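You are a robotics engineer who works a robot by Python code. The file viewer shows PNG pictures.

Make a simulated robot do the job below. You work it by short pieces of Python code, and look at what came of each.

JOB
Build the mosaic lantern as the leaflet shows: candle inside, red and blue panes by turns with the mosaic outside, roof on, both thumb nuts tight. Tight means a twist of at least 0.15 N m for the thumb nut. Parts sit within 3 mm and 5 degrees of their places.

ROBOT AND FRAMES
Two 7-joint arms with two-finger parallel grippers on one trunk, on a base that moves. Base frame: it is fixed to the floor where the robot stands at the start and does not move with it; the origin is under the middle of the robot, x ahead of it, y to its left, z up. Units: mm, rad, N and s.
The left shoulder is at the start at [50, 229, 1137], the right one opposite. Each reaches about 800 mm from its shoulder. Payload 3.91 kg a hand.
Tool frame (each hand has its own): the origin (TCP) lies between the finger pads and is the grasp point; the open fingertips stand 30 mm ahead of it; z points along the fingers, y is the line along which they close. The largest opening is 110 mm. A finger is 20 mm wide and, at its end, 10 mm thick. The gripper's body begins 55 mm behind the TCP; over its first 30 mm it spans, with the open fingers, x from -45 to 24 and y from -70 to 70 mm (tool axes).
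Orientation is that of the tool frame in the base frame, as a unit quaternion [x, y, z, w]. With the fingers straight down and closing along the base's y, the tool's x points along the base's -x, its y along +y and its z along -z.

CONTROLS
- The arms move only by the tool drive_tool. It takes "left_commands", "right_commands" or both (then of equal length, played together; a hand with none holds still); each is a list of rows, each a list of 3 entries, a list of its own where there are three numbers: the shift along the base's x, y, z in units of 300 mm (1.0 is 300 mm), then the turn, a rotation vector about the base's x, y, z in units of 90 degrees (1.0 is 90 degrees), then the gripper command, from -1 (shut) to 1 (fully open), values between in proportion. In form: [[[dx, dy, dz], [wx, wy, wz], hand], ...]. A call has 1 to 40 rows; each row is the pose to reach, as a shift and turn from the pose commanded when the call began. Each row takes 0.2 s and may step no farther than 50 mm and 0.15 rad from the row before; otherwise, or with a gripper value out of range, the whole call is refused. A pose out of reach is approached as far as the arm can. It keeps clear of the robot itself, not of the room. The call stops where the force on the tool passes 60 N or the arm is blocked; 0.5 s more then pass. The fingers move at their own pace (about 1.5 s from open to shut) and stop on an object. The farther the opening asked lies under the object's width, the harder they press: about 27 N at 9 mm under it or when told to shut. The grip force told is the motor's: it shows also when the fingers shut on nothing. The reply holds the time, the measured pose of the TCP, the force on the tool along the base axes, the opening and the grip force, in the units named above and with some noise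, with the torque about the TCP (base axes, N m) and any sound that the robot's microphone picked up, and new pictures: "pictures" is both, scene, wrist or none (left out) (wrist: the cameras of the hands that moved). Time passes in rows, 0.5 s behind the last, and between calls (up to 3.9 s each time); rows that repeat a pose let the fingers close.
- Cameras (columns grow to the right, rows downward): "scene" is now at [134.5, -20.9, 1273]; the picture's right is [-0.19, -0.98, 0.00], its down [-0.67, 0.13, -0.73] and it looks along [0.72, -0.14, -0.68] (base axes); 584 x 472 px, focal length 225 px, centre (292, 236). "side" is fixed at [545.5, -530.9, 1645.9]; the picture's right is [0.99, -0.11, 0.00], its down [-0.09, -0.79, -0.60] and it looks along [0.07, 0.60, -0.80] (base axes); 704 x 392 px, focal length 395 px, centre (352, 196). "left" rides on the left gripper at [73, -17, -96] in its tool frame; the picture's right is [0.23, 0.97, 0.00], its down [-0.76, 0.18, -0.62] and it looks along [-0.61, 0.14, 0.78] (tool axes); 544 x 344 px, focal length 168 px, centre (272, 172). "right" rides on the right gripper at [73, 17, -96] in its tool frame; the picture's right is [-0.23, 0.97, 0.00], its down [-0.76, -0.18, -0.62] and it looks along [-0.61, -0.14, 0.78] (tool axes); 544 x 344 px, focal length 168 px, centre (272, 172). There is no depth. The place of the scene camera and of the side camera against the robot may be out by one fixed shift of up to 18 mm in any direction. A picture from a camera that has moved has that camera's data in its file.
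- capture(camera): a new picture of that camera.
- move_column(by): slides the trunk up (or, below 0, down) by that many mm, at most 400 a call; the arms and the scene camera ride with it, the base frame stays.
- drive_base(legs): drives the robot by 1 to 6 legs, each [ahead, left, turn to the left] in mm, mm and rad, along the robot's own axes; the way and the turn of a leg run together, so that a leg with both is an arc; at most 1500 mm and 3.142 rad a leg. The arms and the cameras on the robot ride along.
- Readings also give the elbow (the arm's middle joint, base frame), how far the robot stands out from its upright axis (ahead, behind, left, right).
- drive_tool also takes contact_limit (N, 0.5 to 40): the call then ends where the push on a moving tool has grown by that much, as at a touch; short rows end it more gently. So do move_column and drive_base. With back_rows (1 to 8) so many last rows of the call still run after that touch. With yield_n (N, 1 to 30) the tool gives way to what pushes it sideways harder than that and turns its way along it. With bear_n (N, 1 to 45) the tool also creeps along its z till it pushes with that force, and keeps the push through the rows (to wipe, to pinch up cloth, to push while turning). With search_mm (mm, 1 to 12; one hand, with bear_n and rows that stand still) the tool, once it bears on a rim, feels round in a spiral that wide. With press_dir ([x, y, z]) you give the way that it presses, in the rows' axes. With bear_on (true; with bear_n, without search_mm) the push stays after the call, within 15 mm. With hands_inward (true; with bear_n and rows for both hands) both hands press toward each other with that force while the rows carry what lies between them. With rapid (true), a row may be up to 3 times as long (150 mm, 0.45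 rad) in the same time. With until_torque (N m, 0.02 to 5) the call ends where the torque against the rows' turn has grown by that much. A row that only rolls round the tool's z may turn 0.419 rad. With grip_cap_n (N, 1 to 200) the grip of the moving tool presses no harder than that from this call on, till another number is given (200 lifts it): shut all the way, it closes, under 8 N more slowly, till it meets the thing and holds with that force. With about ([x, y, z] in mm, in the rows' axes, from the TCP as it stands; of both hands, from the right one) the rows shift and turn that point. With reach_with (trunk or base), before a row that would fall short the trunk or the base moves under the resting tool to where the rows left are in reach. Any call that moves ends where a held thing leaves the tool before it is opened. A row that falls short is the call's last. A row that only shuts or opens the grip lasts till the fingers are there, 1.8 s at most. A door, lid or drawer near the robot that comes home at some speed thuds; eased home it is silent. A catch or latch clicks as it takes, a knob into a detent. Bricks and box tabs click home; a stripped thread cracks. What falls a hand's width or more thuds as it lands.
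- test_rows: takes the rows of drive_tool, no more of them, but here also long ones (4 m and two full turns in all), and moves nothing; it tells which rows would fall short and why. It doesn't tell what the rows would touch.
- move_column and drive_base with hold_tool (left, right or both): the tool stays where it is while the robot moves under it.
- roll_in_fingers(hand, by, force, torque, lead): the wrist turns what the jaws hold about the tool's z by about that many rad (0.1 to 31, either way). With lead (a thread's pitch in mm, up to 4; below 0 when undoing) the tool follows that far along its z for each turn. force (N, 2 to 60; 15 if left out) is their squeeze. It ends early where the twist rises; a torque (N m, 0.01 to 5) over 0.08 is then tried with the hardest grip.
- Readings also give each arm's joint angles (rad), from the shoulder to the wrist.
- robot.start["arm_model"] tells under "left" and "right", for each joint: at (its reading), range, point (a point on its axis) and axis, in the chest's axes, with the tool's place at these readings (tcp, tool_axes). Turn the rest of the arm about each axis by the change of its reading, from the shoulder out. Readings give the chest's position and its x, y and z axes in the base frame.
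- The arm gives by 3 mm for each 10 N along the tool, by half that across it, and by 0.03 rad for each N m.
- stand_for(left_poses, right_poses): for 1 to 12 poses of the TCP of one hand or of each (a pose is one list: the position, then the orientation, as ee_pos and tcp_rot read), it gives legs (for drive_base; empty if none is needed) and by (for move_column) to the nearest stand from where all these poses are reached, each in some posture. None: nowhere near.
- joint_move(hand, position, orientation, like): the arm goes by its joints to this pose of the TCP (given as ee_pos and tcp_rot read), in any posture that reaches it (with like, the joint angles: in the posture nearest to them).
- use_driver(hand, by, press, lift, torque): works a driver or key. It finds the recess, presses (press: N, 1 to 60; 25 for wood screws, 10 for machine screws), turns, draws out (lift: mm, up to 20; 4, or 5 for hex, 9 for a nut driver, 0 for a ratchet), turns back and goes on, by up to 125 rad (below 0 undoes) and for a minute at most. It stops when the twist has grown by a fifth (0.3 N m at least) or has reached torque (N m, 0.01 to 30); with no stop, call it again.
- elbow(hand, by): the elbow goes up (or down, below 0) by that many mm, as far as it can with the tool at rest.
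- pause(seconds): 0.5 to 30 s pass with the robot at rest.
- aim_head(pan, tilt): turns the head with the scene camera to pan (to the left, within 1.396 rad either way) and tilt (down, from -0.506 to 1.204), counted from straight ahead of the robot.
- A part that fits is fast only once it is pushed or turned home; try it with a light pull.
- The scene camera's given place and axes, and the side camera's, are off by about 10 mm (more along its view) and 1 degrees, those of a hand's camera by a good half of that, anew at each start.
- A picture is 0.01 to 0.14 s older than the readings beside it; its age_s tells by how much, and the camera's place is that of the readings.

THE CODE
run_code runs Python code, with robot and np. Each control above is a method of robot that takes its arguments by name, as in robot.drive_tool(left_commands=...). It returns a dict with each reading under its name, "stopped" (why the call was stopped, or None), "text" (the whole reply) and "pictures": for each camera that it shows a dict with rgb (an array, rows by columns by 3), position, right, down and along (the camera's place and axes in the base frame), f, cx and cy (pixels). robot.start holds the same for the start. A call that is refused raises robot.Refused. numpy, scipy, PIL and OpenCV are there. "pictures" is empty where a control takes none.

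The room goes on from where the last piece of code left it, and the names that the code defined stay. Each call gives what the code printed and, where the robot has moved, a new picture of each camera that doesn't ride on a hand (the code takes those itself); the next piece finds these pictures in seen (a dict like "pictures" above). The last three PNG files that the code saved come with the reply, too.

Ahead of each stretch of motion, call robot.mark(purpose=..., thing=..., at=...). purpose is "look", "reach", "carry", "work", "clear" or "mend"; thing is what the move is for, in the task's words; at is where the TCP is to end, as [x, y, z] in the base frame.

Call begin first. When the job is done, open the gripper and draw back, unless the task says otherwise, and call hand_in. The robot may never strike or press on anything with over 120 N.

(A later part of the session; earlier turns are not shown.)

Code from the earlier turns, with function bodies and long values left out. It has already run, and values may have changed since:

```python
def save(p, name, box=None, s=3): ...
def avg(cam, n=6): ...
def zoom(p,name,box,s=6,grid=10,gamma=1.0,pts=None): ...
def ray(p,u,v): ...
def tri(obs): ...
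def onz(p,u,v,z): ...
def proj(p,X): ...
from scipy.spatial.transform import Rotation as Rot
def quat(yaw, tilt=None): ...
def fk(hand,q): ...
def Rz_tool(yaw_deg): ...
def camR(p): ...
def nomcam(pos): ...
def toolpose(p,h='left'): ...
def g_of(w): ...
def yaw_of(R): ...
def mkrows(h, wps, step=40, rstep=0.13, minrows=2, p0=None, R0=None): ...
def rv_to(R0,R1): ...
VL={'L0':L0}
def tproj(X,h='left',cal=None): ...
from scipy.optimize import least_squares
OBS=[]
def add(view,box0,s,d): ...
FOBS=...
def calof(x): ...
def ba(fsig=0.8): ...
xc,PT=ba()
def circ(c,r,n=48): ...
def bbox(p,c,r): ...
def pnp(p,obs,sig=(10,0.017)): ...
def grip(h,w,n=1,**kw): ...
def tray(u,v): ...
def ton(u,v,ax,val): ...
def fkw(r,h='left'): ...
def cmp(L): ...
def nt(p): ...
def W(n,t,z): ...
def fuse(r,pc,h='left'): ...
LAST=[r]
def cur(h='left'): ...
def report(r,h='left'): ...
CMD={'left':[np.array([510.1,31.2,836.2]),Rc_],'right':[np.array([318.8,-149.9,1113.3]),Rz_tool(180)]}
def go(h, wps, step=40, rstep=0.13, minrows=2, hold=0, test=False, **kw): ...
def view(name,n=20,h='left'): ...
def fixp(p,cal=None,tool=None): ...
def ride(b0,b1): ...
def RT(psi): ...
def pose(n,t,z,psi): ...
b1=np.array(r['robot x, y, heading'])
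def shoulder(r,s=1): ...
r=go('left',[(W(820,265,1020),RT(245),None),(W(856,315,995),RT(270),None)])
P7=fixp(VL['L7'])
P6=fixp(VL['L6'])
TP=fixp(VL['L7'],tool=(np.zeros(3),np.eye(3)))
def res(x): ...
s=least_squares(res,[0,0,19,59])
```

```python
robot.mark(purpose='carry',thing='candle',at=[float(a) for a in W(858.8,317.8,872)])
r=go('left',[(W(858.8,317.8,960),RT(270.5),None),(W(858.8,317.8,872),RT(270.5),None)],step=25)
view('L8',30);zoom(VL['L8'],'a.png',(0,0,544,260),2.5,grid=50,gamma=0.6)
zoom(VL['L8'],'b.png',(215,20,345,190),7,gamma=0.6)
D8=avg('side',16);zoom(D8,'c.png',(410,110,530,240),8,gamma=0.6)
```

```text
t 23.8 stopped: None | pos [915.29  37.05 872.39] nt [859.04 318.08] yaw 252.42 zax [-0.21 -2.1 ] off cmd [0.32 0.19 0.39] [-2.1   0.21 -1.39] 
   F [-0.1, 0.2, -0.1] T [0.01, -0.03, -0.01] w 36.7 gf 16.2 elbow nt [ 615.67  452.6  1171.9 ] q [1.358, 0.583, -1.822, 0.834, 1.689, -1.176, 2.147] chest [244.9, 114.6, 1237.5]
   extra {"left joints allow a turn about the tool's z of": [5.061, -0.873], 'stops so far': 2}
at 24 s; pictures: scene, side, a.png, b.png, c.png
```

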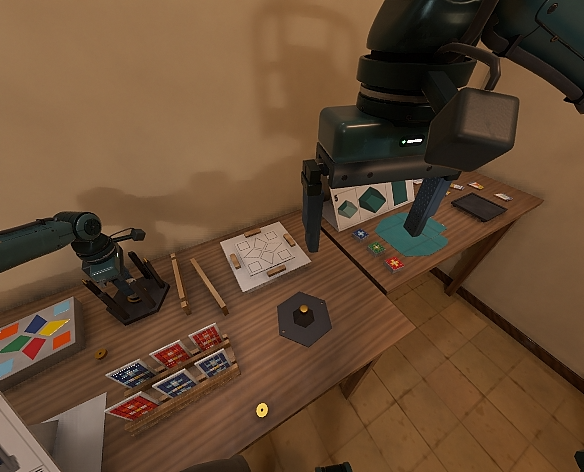

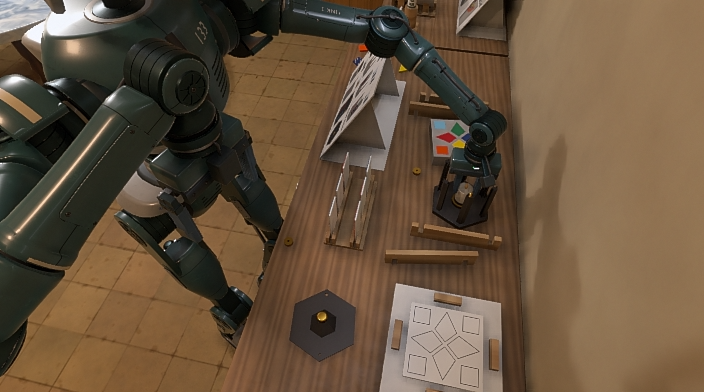

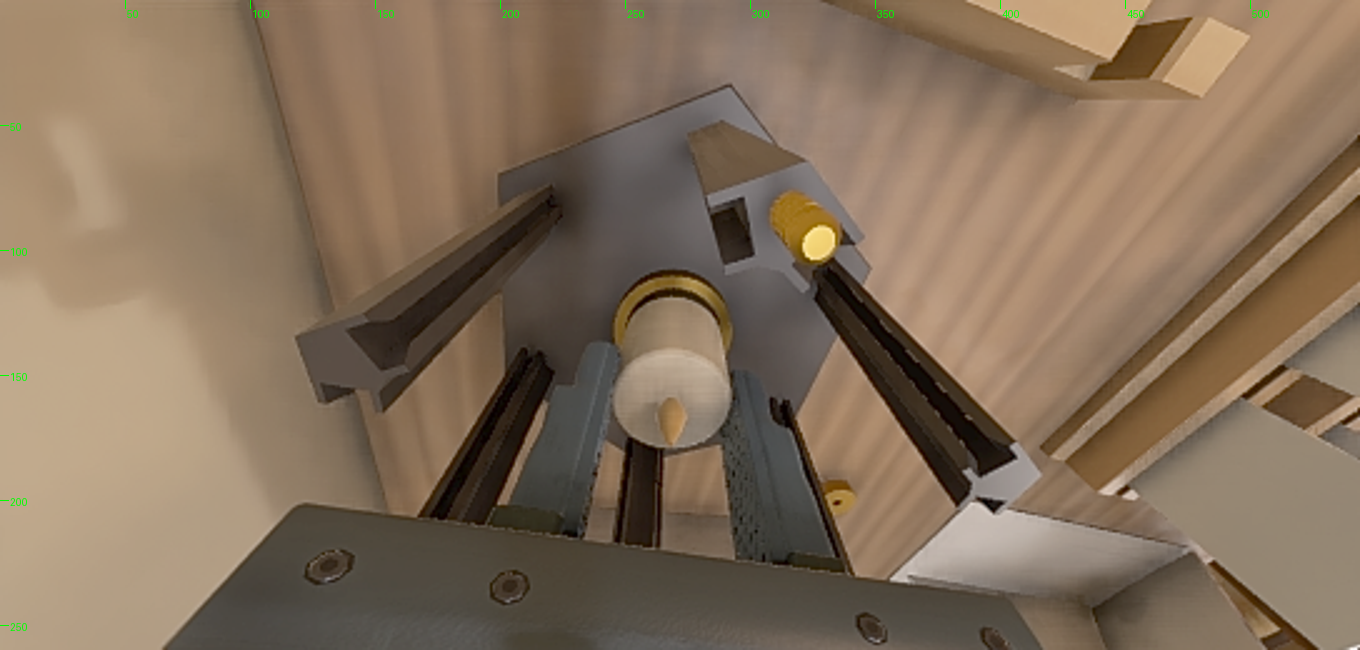

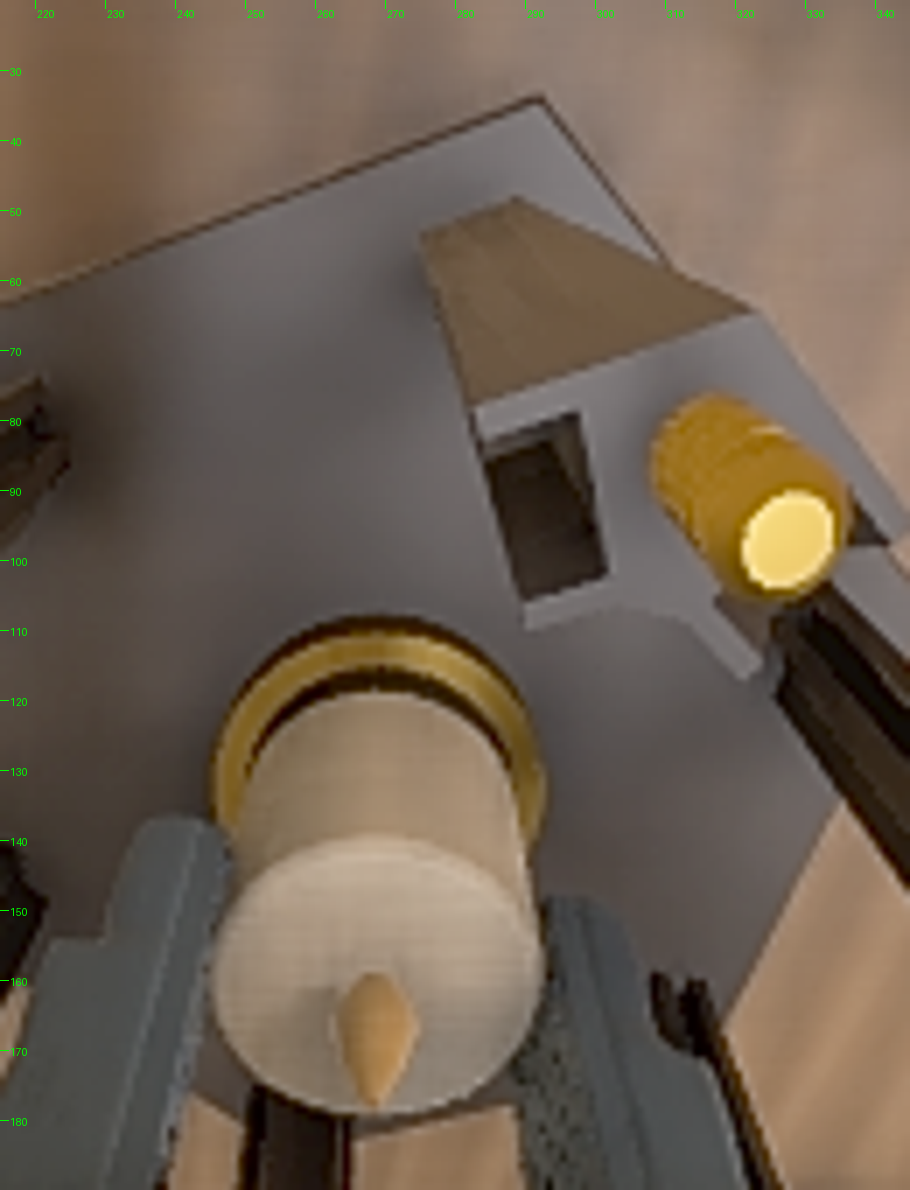

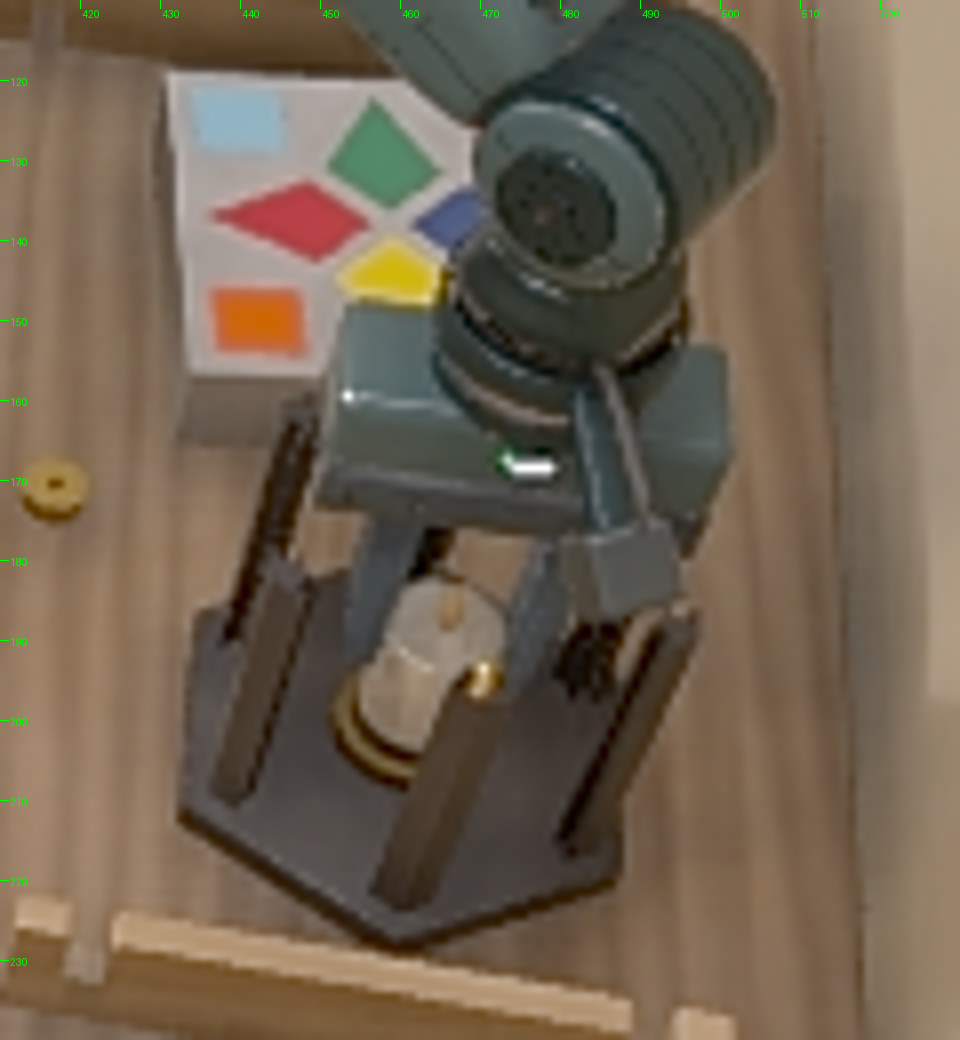

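```python
view('L8',50)
zoom(VL['L8'],'a.png',(110,60,240,175),9,gamma=0.45)
zoom(VL['L8'],'b.png',(315,95,425,215),9,gamma=0.45)
```

```text
at 24 s; pictures: a.png, b.png
```

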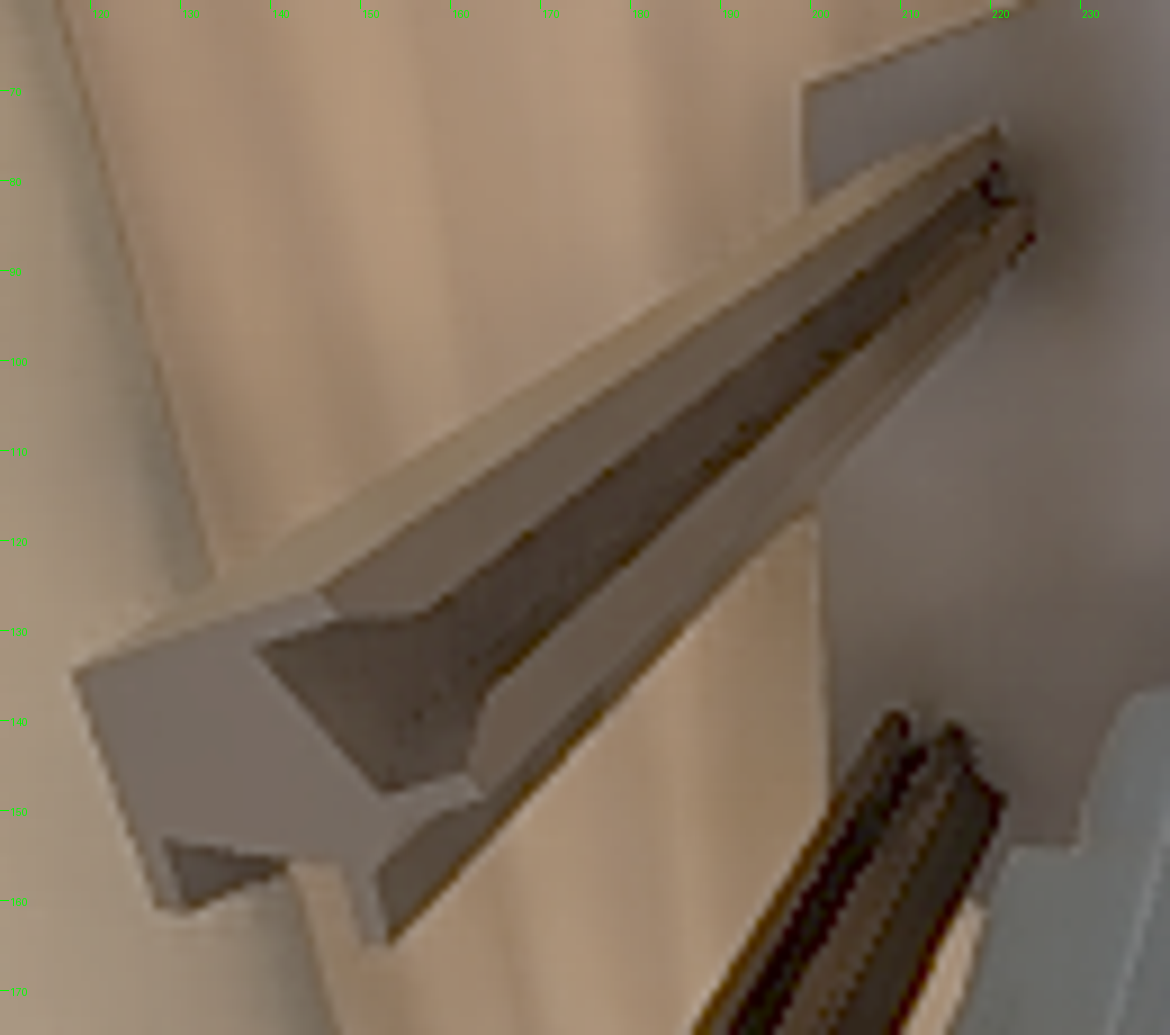

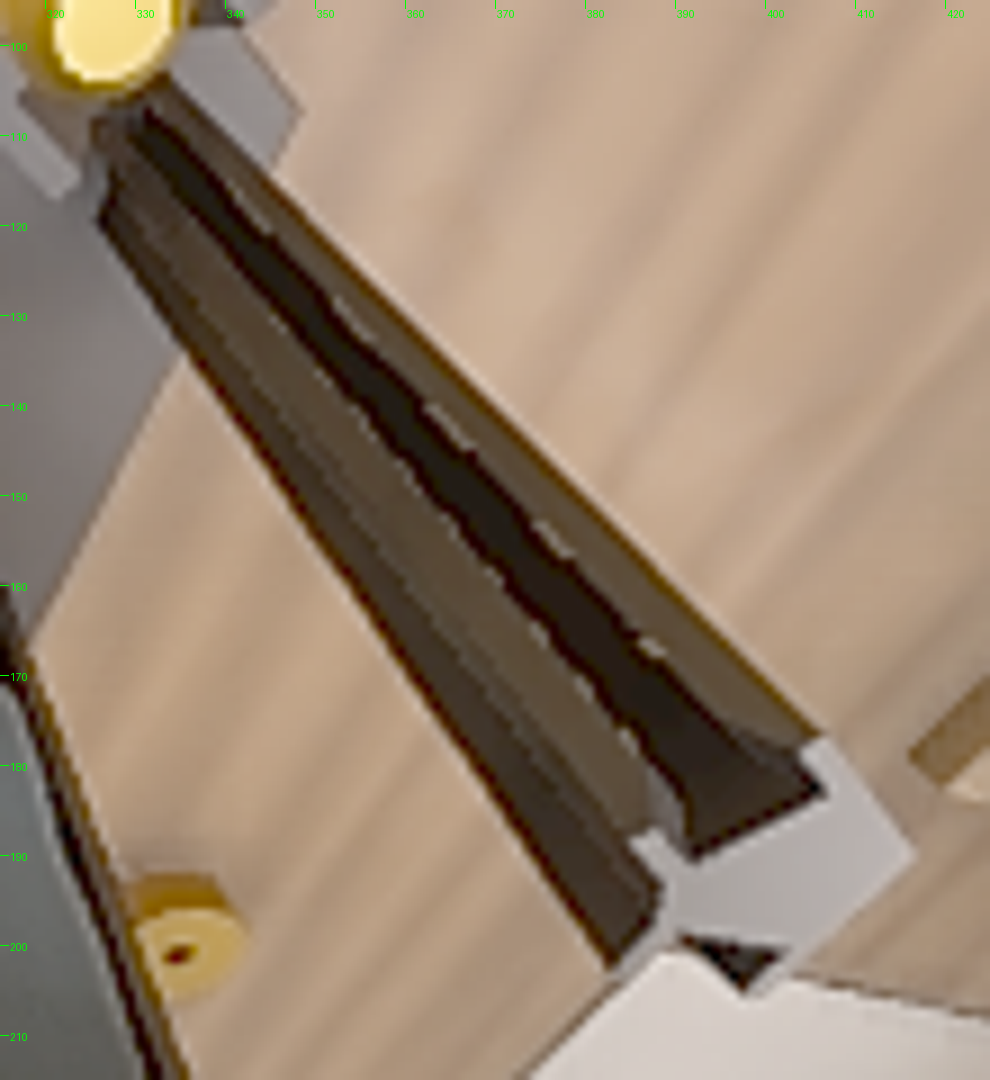

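```python
OBS=[o for o in OBS if not (o[1][:2] in('bc','pc','sA','sB'))]
MOBS=[]
def madd(view,box0,s,d):
    for k,(x,y) in d.items(): MOBS.append((view,k,box0[0]+x/s,box0[1]+y/s))
madd('L8',(110,60),9,{('pc',5):(72,673),('ao_l',5,1):(318,590),('go_l',5,1):(338,617),('go_b',5,1):(255,648),('gi_b',5,1):(388,796),('gi_l',5,1):(466,771),('ai_l',5,1):(486,795),('go_b',0,-1):(162,838),('go_l',0,-1):(187,915),('ao_l',0,-1):(158,910),('ai_l',0,-1):(390,946),('bc',5):(803,88)})
madd('L8',(315,95),9,{('pc',3):(917,854),('ao_l',4,-1):(827,737),('go_l',4,-1):(803,749),('go_b',4,-1):(826,793),('gi_b',4,-1):(690,862),('gi_l',4,-1):(657,827),('ai_l',4,-1):(633,842),('gi_b',3,1):(676,933),('go_b',3,1):(791,950),('go_l',3,1):(746,993),('ai_l',3,1):(610,972),('bc',3):(300,110)})
madd('L8',(215,20),7,{('pc',4):(757,310),('pb',4):(516,197),('bc',4):(541,100),('ao_l',5,-1):(472,408),('go_l',5,-1):(481,444),('go_b',5,-1):(579,411),('gi_b',5,-1):(609,574),('gi_l',5,-1):(520,603),('ai_l',5,-1):(527,631),('ai_l',4,1):(744,680),('gi_b',4,1):(713,596),('st',4):(789,540)})
madd('L7',(260,35),12,{('pc',3):(863,882),('go_b',4,-1):(793,826),('gi_b',4,-1):(737,886),('bc',3):(683,574),('bc',4):(235,38),('st',4):(268,288),('pc',4):(272,178),('pb',4):(220,131),('go_b',5,-1):(178,248),('gi_b',5,-1):(205,345)})
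madd('L7',(170,30),6,{('bc',5):(332,180),('pc',5):(235,293),('pc',0):(237,688)})
madd('L6',(305,135),10,{('bc',3):(345,207),('bc',2):(667,268),('st',4):(277,830),('st',1):(872,905)})
add('L8',(315,95),9,dict(nut2=(178,955)))
MK=['n','t','al','zt','zb','zs','Rb','Rs','ao','ai','go','gi','b','l']
M=dict(n=858,t=318.5,al=0.5,zt=908,zb=790,zs=919,Rb=80,Rs=67,ao=63,ai=53,go=62,gi=54,b=28,l=24)
def mpt(M,key):
    k=key[0]
    if k in('pc','pb','bc','st','sb'):
        a=np.radians(M['al']+30+60*key[1]);R={'pc':M['ao']/np.cos(np.pi/6),'pb':M['ao']/np.cos(np.pi/6),'bc':M['Rb'],'st':M['Rs'],'sb':M['Rs']}[k];z={'pc':M['zt'],'pb':M['zb'],'bc':M['zb'],'st':M['zs'],'sb':M['zt']}[k]
        return W(M['n']+R*np.cos(a),M['t']+R*np.sin(a),z)
    return fpt(M,key[1],M[k[:2]],M[k[3]]*key[2],M['zt'])
def fpt(M,j,A,s,z):
    a=np.radians(M['al']+60*j)
    return W(M['n']+A*np.cos(a)-s*np.sin(a),M['t']+A*np.sin(a)+s*np.cos(a),z)
def ba(fsig=0.6,ps=0.5,rs=0.0012,show=True):
    names=sorted({o[1] for o in OBS if sum(1 for b in OBS if b[1]==o[1])>1})
    X0=np.array([tri([(fixp(VL[v]),u,w) for v,n,u,w in OBS if n==nm])[0] for nm in names])
    ob=[o for o in OBS if o[1] in names];idx={n:i for i,n in enumerate(names)}
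    vs=sorted({o[0] for o in ob+MOBS});nm=len(MK);nvw=len(vs)
    def res(x):
        cal=calof(x);Mx=dict(zip(MK,x[6:6+nm]));D=x[6+nm:6+nm+6*nvw].reshape(-1,6);X=x[6+nm+6*nvw:].reshape(-1,3)
        P={v:fixp(VL[v],cal,(VL[v]['tool'][0]+d[:3],Rot.from_rotvec(d[3:]).as_matrix()@VL[v]['tool'][1])) for v,d in zip(vs,D)}
        r=[(proj(P[v],X[idx[n]])-[u,w])/0.35 for v,n,u,w in ob]
        r+=[(proj(P[v],mpt(Mx,k))-[u,w])/0.35 for v,k,u,w in MOBS]
        r+=[(tproj(F,cal=cal)-[u,w])/fsig for F,u,w in FOBS]
        return np.r_[np.concatenate(r),x[:3]/4,x[3:6]/0.01,(D[:,:3]/ps).ravel(),(D[:,3:]/rs).ravel()]
    s=least_squares(res,np.r_[xc,[M[k] for k in MK],np.zeros(6*nvw),X0.ravel()],loss='soft_l1',x_scale='jac',max_nfev=30)
    sd=np.sqrt(np.diag(np.linalg.inv(s.jac.T@s.jac)))
    print('cal',s.x[:3],np.degrees(s.x[3:6]),'sd',sd[:3],np.degrees(sd[3:6]),'rms',np.sqrt(np.mean(s.fun**2)))
    print({k:(round(float(a),2),round(float(b),2)) for k,a,b in zip(MK,s.x[6:],sd[6:])})
    D=s.x[6+nm:6+nm+6*nvw].reshape(-1,6)
    if show:
        for v,d in zip(vs,D): print(v,d[:3],d[3:]*1000)
    e=s.fun[:2*(len(ob)+len(MOBS)+len(FOBS))].reshape(-1,2)
    for o,q in zip(ob+MOBS+FOBS,e):
        if np.linalg.norm(q)>2.2: print('  big',o[:2],q)
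    return s.x[:6],dict(zip(MK,map(float,s.x[6:6+nm]))),dict(zip(names,s.x[6+nm+6*nvw:].reshape(-1,3))),dict(zip(vs,D))
xc,M,PT,DV=ba();CAL=calof(xc)
def best(v):
    d=DV.get(v,np.zeros(6));return fixp(VL[v],CAL,(VL[v]['tool'][0]+d[:3],Rot.from_rotvec(d[3:]).as_matrix()@VL[v]['tool'][1]))
for k in ['nut1','nut2','rh1','rc2','flame']:print(k,nt(PT[k]))
P8=best('L8');P7=best('L7')
for R in (18.5,19):
    s=least_squares(lambda x:np.r_[bbox(P8,W(*x[:3]),R)-[215+212/7,20+838/7,215+541/7,20+1113/7],bbox(P8,W(x[0],x[1],x[3]),R)[1]-(20+692/7)],[858,318,852,812]);print('candle',s.x,s.fun)
s=least_squares(lambda x:np.r_[bbox(P7,W(*x[:3]),x[3])-[170+493/6,30+325/6,170+679/6,30+520/6],bbox(P8,W(*x[:3]),x[3])[:3]-[215+213/7,20+634/7,215+545/7]],[858,318,800,25]);print('ring',s.x,s.fun)
```

```text
cal [1.34 1.37 5.22] [0.04 0.42 0.15] sd [0.41 0.33 0.58] [0.08 0.1  0.12] rms 0.5863201639693082
{'n': (858.21, 0.5), 't': (318.05, 0.64), 'al': (0.7, 0.16), 'zt': (907.13, 1.01), 'zb': (795.01, 1.49), 'zs': (920.24, 0.99), 'Rb': (81.11, 0.45), 'Rs': (66.84, 0.36), 'ao': (62.58, 0.33), 'ai': (53.06, 0.29), 'go': (61.31, 0.33), 'gi': (54.34, 0.29), 'b': (28.47, 0.16), 'l': (24.4, 0.14)}
L0 [ 0.14 -0.07  0.13] [-0.26 -0.37  0.21]
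L1 [ 0.06  0.06 -0.02] [ 0.25 -0.01  0.01]
L2 [ 0.18 -0.04  0.11] [ 0.09 -0.13 -0.12]
L3 [-0.23  0.34 -0.17] [ 0.13  0.01 -0.16]
L4 [-0.   -0.26  0.12] [-0.57 -0.34 -0.04]
L6 [-0.1   0.32  0.16] [ 0.81 -0.02  0.45]
L7 [ 0.3  -0.27  0.11] [-0.23 -0.21 -0.17]
L8 [-0.4  -0.03 -0.85] [-0.42  0.    0.31]
  big ('L4', 'nut2') [-0.32  2.28]
  big ('L8', ('go_l', 3, 1)) [-2.01  1.09]
  big ('L6', ('bc', 3)) [2.54 0.82]
nut1 [444.5  115.26 790.68]
nut2 [734.06 409.2  789.83]
rh1 [568.09   2.27 782.53]
rc2 [638.71 -14.13 782.54]
flame [475.64 188.24 824.9 ]
candle [858.51 317.36 853.67 813.23] [-0.1   0.11  0.1  -0.13 -0.  ]
candle [858.07 319.35 850.73 809.19] [-0.1   0.11  0.1  -0.13  0.  ]
ring [858.14 318.41 804.63  24.39] [ 0.12  0.47 -0.42 -0.16 -0.19 -0.2   0.38]
at 24 s; pictures: none, as the robot has not moved
```

```python
robot.mark(purpose='carry',thing='candle',at=[float(a) for a in W(858.7,317.8,855)])
r=go('left',[(W(858.7,317.8,851),None,None)],step=2.5,contact_limit=4)
view('L9',30);zoom(VL['L9'],'a.png',(0,0,544,260),2.5,grid=50,gamma=0.6)
zoom(VL['L9'],'b.png',(225,100,315,190),10,gamma=0.6)
```

```text
t 26.3 stopped: stopped in row 10 (left hand): the force on the tool changed by as much as was asked; the commanded pose now lies on the row's line, as far along as the tool got | pos [914.54  36.67 855.29] nt [858.44 317.48] yaw 252.47 zax [-1.03 -2.56] off cmd [-0.34 -0.23  4.29] [-2.56  1.03 -0.47] 
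   F [0.2, 0.7, -0.6] T [0.02, 0.01, 0.0] w 36.7 gf 16.3 elbow nt [ 612.54  444.44 1162.6 ] q [1.318, 0.555, -1.81, 0.78, 1.688, -1.155, 2.124] chest [244.8, 114.6, 1237.4]
   extra {"left joints allow a turn about the tool's z of": [5.061, -0.873], 'stops so far': 2, 'stopped in row 10 (left hand)': "the force on the tool changed by as much as was asked; the commanded pose now lies on the row's line, as far along as the tool got"}
at 26 s; pictures: scene, side, a.png, b.png
```

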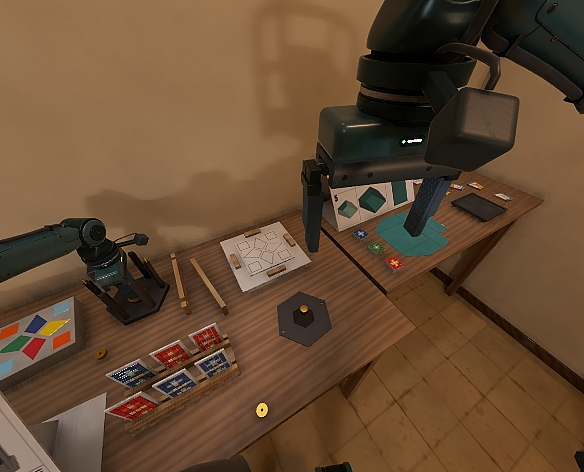

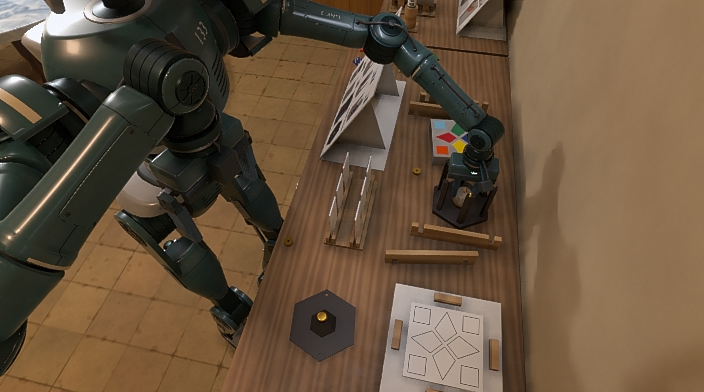

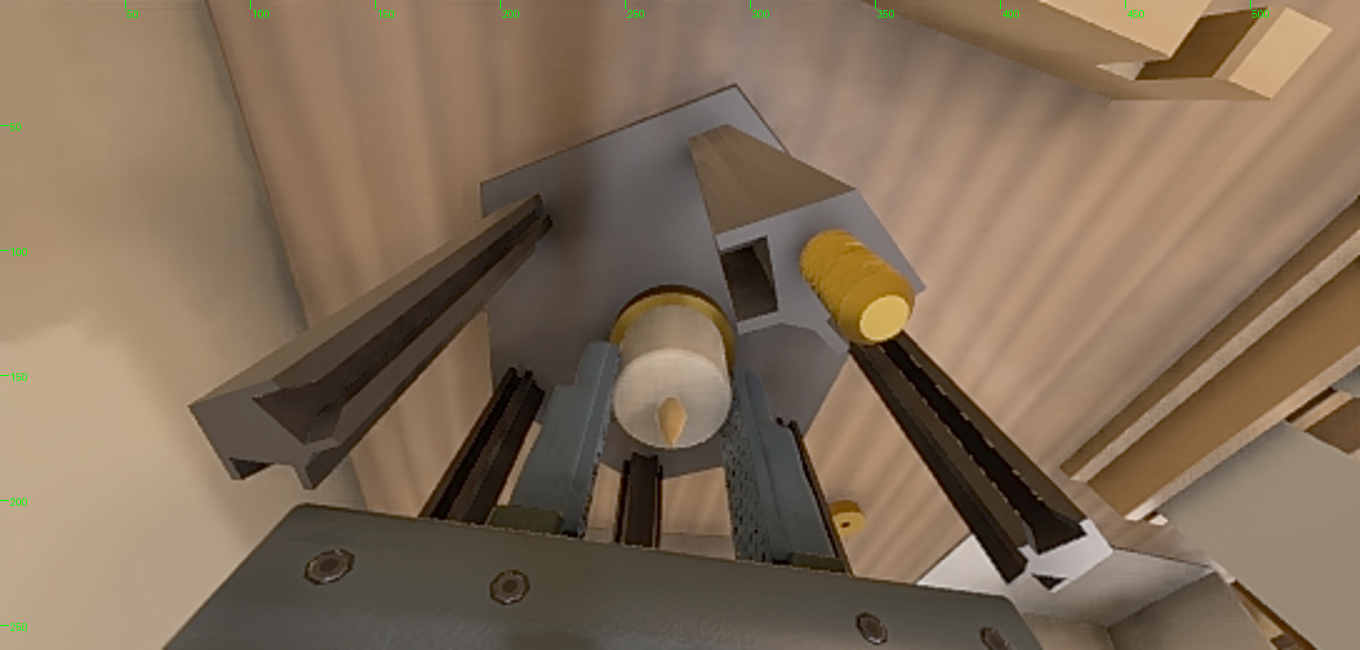

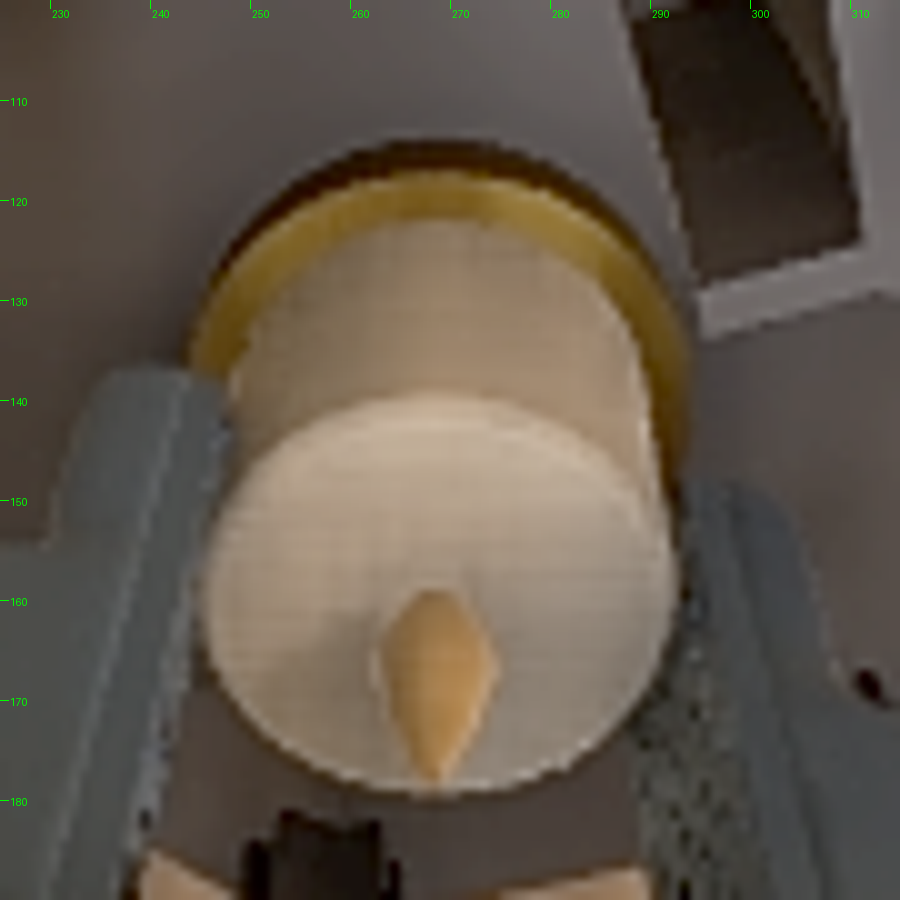

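```python
CMD['left']=[W(858.7,317.8,855.3),RT(270.5)]
robot.mark(purpose='clear',thing='candle',at=[float(a) for a in W(858.7,317.8,968)])
r=grip('left',48)
r=go('left',[(W(858.7,317.8,968),None,None)],step=30)
view('L10',40)
wp=[(W(780,312,985),RT(270),36),(W(620,310,975),RT(270),26),(W(551,314,948),RT(270),24)]
go('left',wp,test=True)
zoom(VL['L10'],'a.png',(180,30,350,210),6,gamma=0.5)
```

```text
t 26.9 stopped: None | pos [914.8   36.88 855.29] nt [858.63 317.76] yaw 252.51 zax [-0.88 -2.42] off cmd [-0.08 -0.02 -0.01] [-2.42  0.88  0.26] 
   F [0.0, -0.5, 0.6] T [0.01, 0.03, 0.04] w 47.7 gf 0.0 elbow nt [ 612.54  444.44 1162.6 ] q [1.318, 0.555, -1.81, 0.778, 1.688, -1.155, 2.124] chest [244.9, 114.6, 1237.5]
   extra {'left_mean force': [-0.22, 0.06, -0.27], 'right_mean force': [0.06, -0.15, -0.02], "left joints allow a turn about the tool's z of": [5.061, -0.873], 'stops so far': 2}
t 28.3 stopped: None | pos [914.23  36.21 968.85] nt [858.29 316.95] yaw 252.44 zax [ 0.73 -2.05] off cmd [-0.65 -0.68  0.85] [-2.05 -0.73 -0.98] 
   F [0.0, 0.4, 1.3] T [0.01, -0.01, -0.04] w 47.7 gf 0.0 elbow nt [ 614.01  479.09 1221.7 ] q [1.536, 0.679, -1.798, 1.016, 1.681, -1.344, 2.224] chest [244.9, 114.6, 1237.7]
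   extra {"left joints allow a turn about the tool's z of": [5.236, -0.698], 'stops so far': 2}
9 every row is in reach
at 28 s; pictures: scene, side, a.png
```

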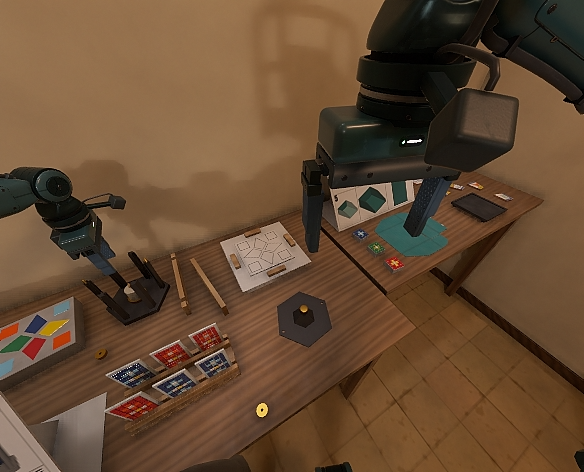

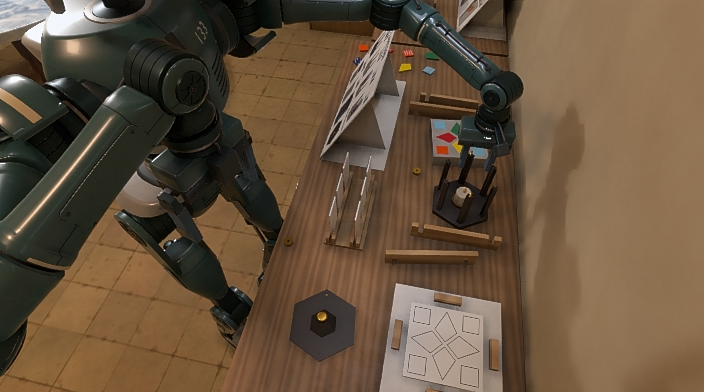

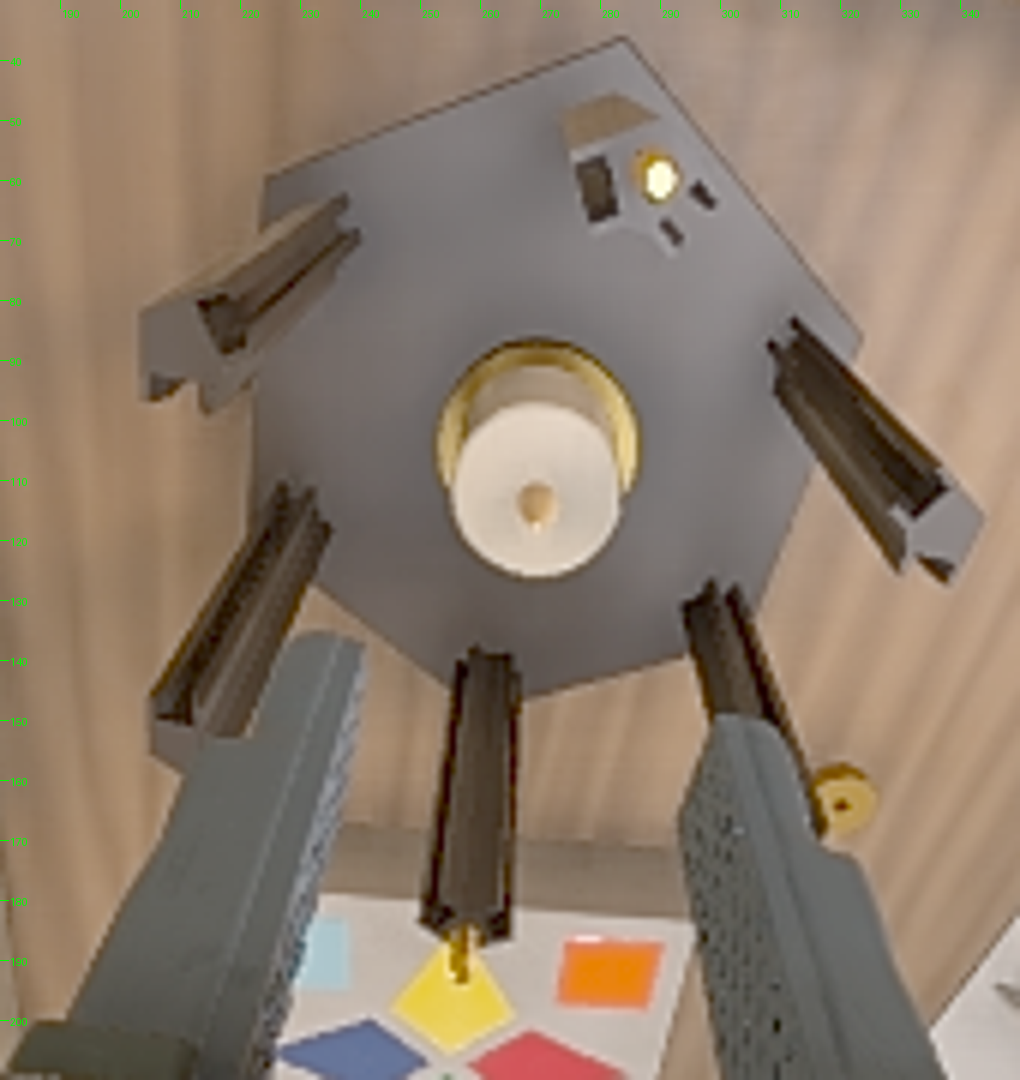

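```python
def fl(p): return [round(float(a),1) for a in p]
robot.mark(purpose='reach',thing='red pane',at=fl(W(551,314,948)))
r=go('left',wp)
view('L11',40);zoom(VL['L11'],'a.png',(0,0,544,260),2.5,grid=50,gamma=0.8)
zoom(VL['L11'],'b.png',(180,0,340,200),6,gamma=0.9)
zoom(VL['L6'],'c.png',(320,0,544,110),6,gamma=0.9)
```

```text
t 30.9 stopped: None | pos [621.9  128.44 948.  ] nt [551.77 314.33] yaw 252.04 zax [ 0.77 -2.6 ] off cmd [0.83 0.07 0.  ] [-2.6  -0.77  0.65] 
   F [-0.4, -0.9, 0.8] T [-0.02, 0.01, -0.03] w 25.6 gf 0.1 elbow nt [ 494.05  611.08 1112.3 ] q [0.593, 1.086, -0.909, 2.379, 1.114, -1.686, 3.009] chest [244.8, 114.6, 1237.1]
   extra {"left joints allow a turn about the tool's z of": [6.109, 0.0], 'stops so far': 2}
at 31 s; pictures: scene, side, a.png, b.png, c.png
```

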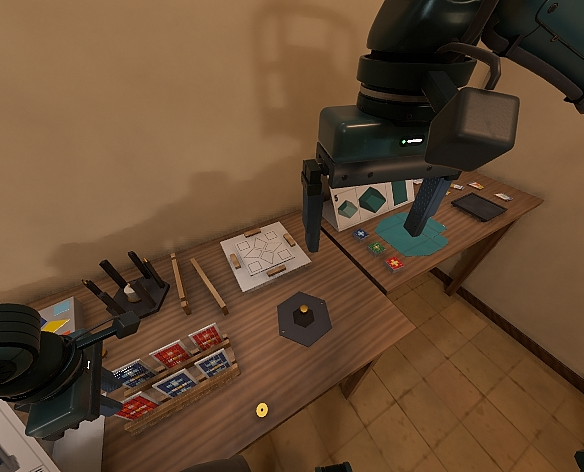

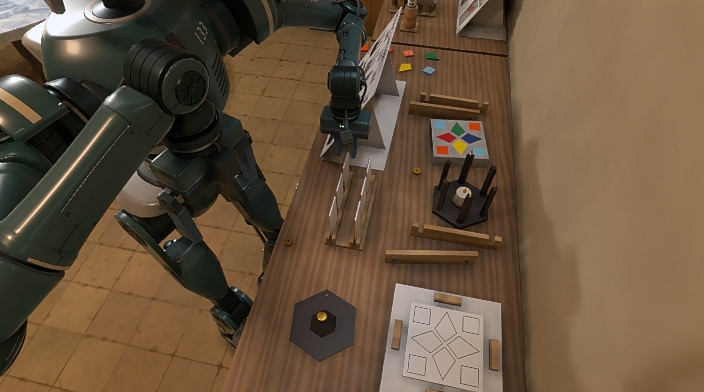

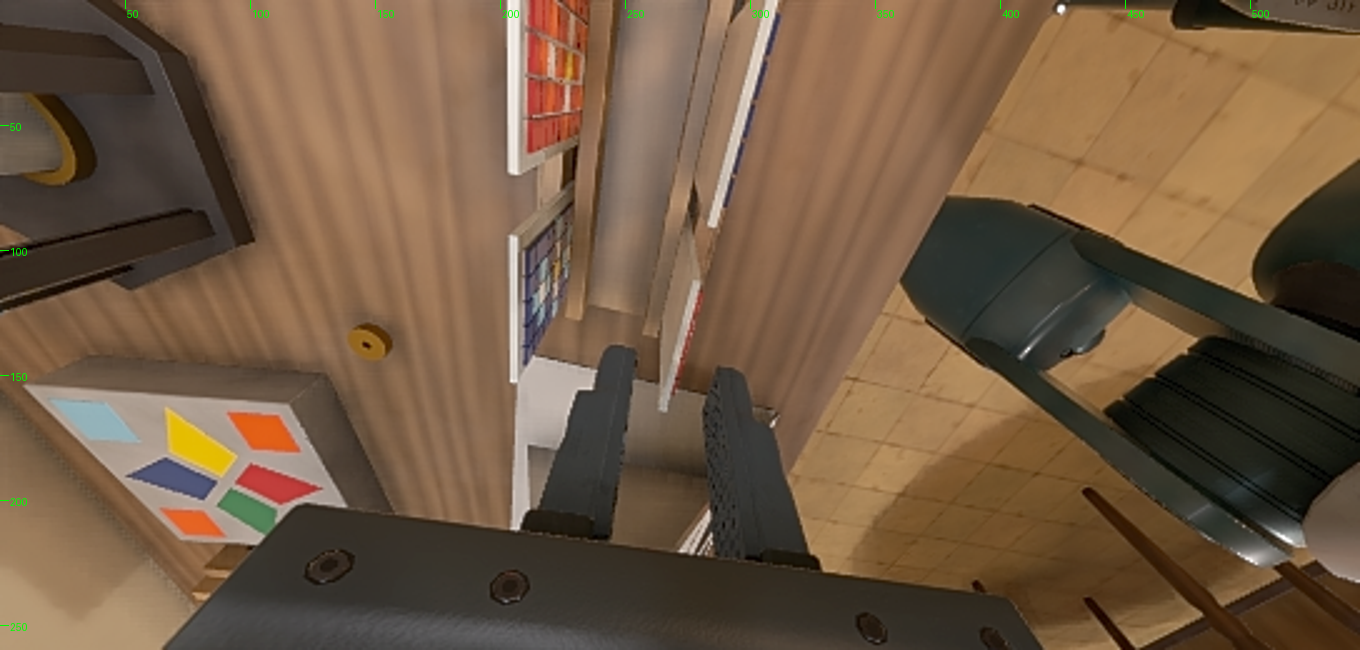

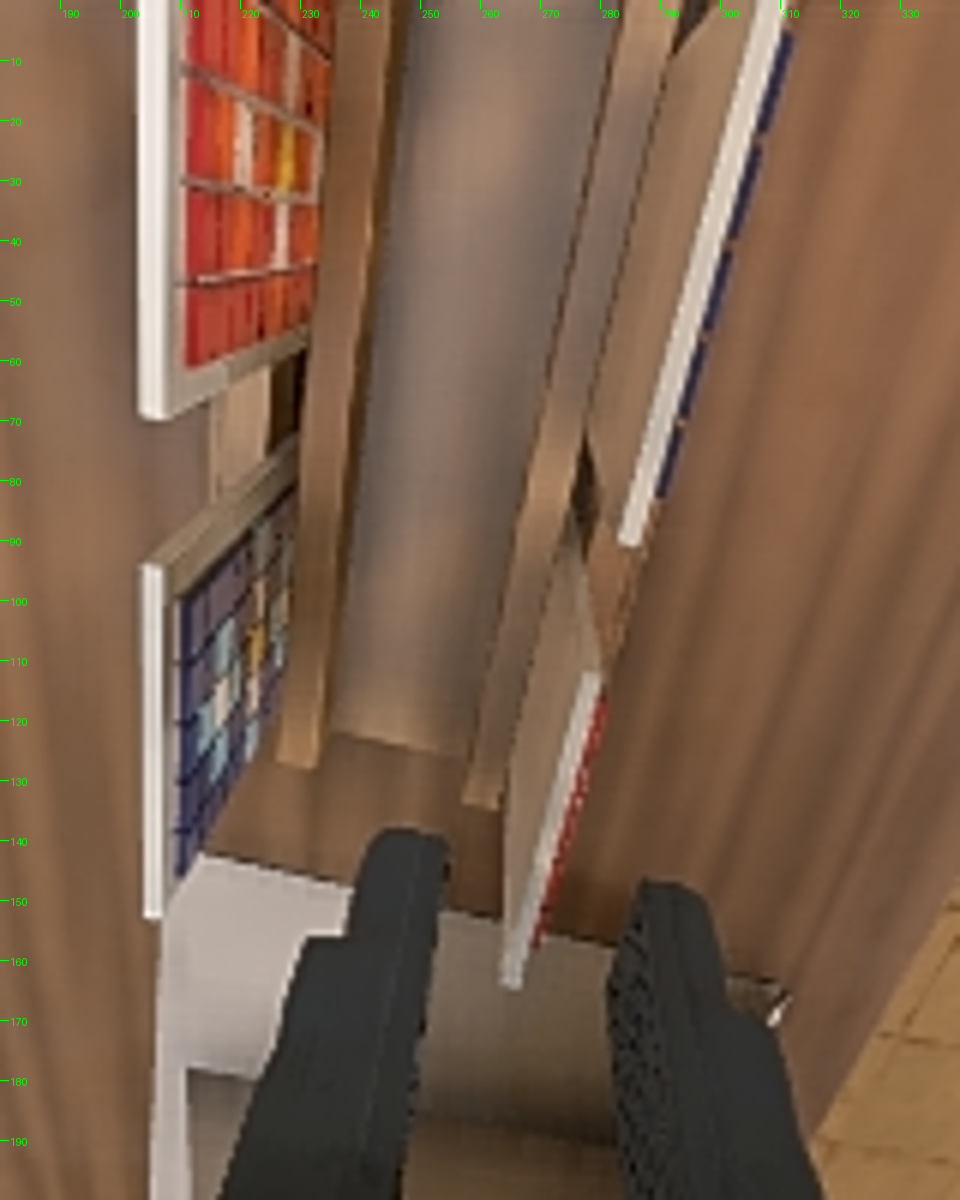

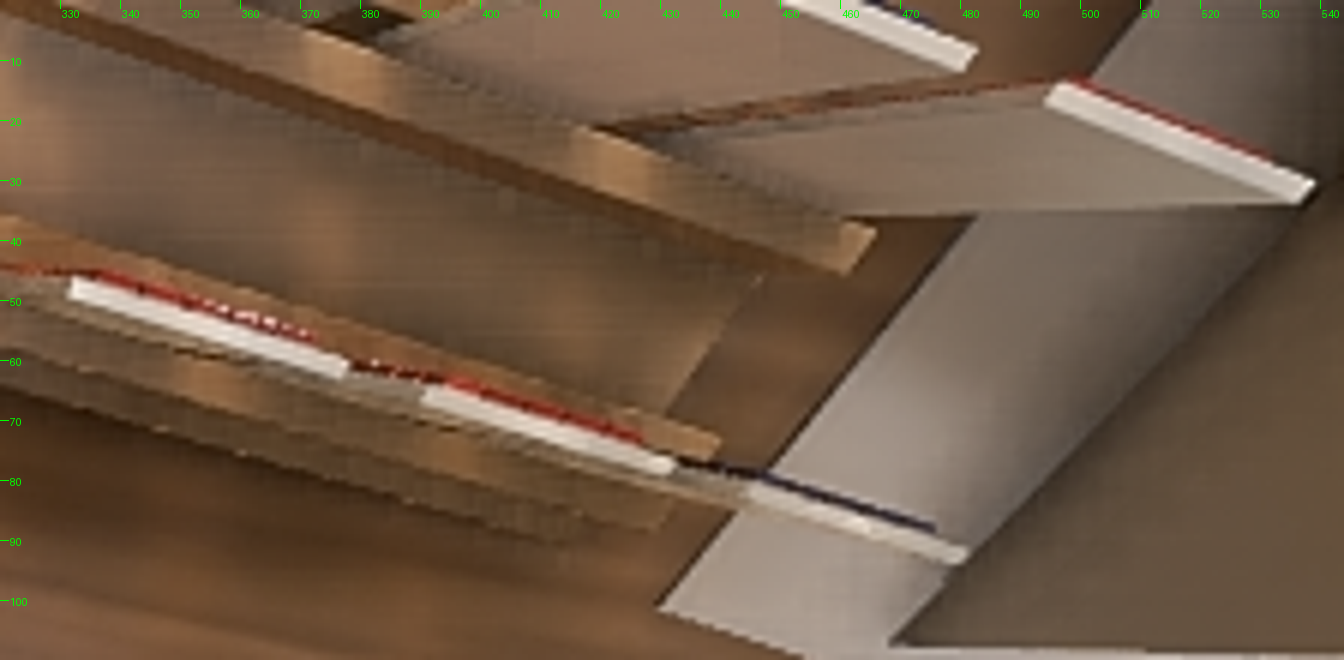

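```python
robot.mark(purpose='reach',thing='red pane',at=fl(W(551,314,948)))
r=robot.elbow(hand='left',by=230);report(r)
view('L12',40)
add('L11',(180,0),6,dict(FLr=(591,672),FLl=(510,989),FMl=(629,547),BMl=(153,419),BLr=(153,565),BLl=(152,918)))
add('L6',(320,0),6,dict(FLr=(1051,91),FLl=(1307,193),FMl=(971,61),BRr=(71,286),BRl=(348,369),BMr=(425,390),BMl=(674,466),BLr=(750,485),BLl=(968,556)))
add('L11',(0,0),2.5,dict(nut2=(366,344.5)))
madd('L10',(180,30),6,{('bc',4):(624,38),('bc',5):(265,179),('bc',3):(862,337),('pc',5):(138,313),('pc',3):(986,516),('pc',0):(151,753),('pc',4):(662,115),('st',4):(661,180),('st',1):(459,978),('go_b',5,-1):(605,154),('gi_b',5,-1):(620,212),('go_b',4,-1):(945,483),('gi_b',4,-1):(913,516)})
add('L10',(180,30),6,dict(nut2=(841,805),ytile=(516,1014)))
madd('L9',(0,0),2.5,{('bc',4):(735,85),('bc',5):(481,184),('pc',5):(189,406),('pc',3):(1113,552),('pc',4):(856,188),('pb',4):(726,124),('st',4):(884,317),('go_b',5,-1):(767,236),('gi_b',5,-1):(778,310),('go_b',5,1):(253,398),('gi_b',5,1):(306,446),('ai_l',0,-1):(312,491),('ao_l',5,-1):(715,235)})
xc,M,PT,DV=ba(show=False);CAL=calof(xc)
for k in PT:
    if k[0] in 'FB' or k[:3]=='nut':print(k,nt(PT[k]))
zoom(VL['L12'],'a.png',(240,80,310,175),12,gamma=0.9,pts=proj(best('L12'),np.array([PT[k] for k in ['FLr','FLl','FMl']])))
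```

```text
t 31.4 stopped: None | pos [622.18 128.25 948.28] nt [552.09 314.23] yaw 252.06 zax [ 0.85 -2.43] off cmd [ 1.11 -0.12  0.28] [-2.43 -0.85  0.99] 
   F [0.3, -0.1, -0.3] T [-0.01, -0.01, -0.01] w 25.6 gf 0.0 elbow nt [ 495.02  609.71 1112.2 ] q [0.597, 1.086, -0.911, 2.379, 1.115, -1.686, 3.011] chest [244.9, 114.6, 1237.2]
   extra {'left hand out of reach, approached as far as the arm can': 'row 1', 'stops so far': 2}
cal [1.26 1.46 5.27] [0.06 0.4  0.16] sd [0.39 0.27 0.57] [0.06 0.08 0.09] rms 0.6292768122992084
{'n': (858.01, 0.36), 't': (317.8, 0.5), 'al': (0.74, 0.12), 'zt': (907.5, 0.69), 'zb': (795.53, 0.99), 'zs': (920.53, 0.68), 'Rb': (81.0, 0.31), 'Rs': (66.73, 0.25), 'ao': (62.5, 0.23), 'ai': (53.01, 0.21), 'go': (61.19, 0.23), 'gi': (54.24, 0.21), 'b': (28.43, 0.11), 'l': (24.34, 0.1)}
  big ('L4', 'nut2') [-0.68  2.7 ]
  big ('L8', ('go_l', 3, 1)) [-2.15  1.16]
  big ('L6', ('bc', 3)) [2.52 0.88]
  big ('L10', ('go_b', 4, -1)) [2.48 1.92]
  big ('L10', ('gi_b', 4, -1)) [-0.86  2.19]
  big ('L9', ('ai_l', 0, -1)) [ 2.68 -0.45]
BLl [609.42 339.91 898.61]
BLr [608.61 284.56 898.8 ]
BMl [608.95 268.12 897.38]
FLl [549.74 341.54 897.46]
FLr [549.47 285.39 897.3 ]
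FMl [549.19 268.77 897.12]
nut1 [444.53 115.23 790.51]
nut2 [734.16 408.56 790.54]
at 31 s; pictures: scene, side, a.png
```

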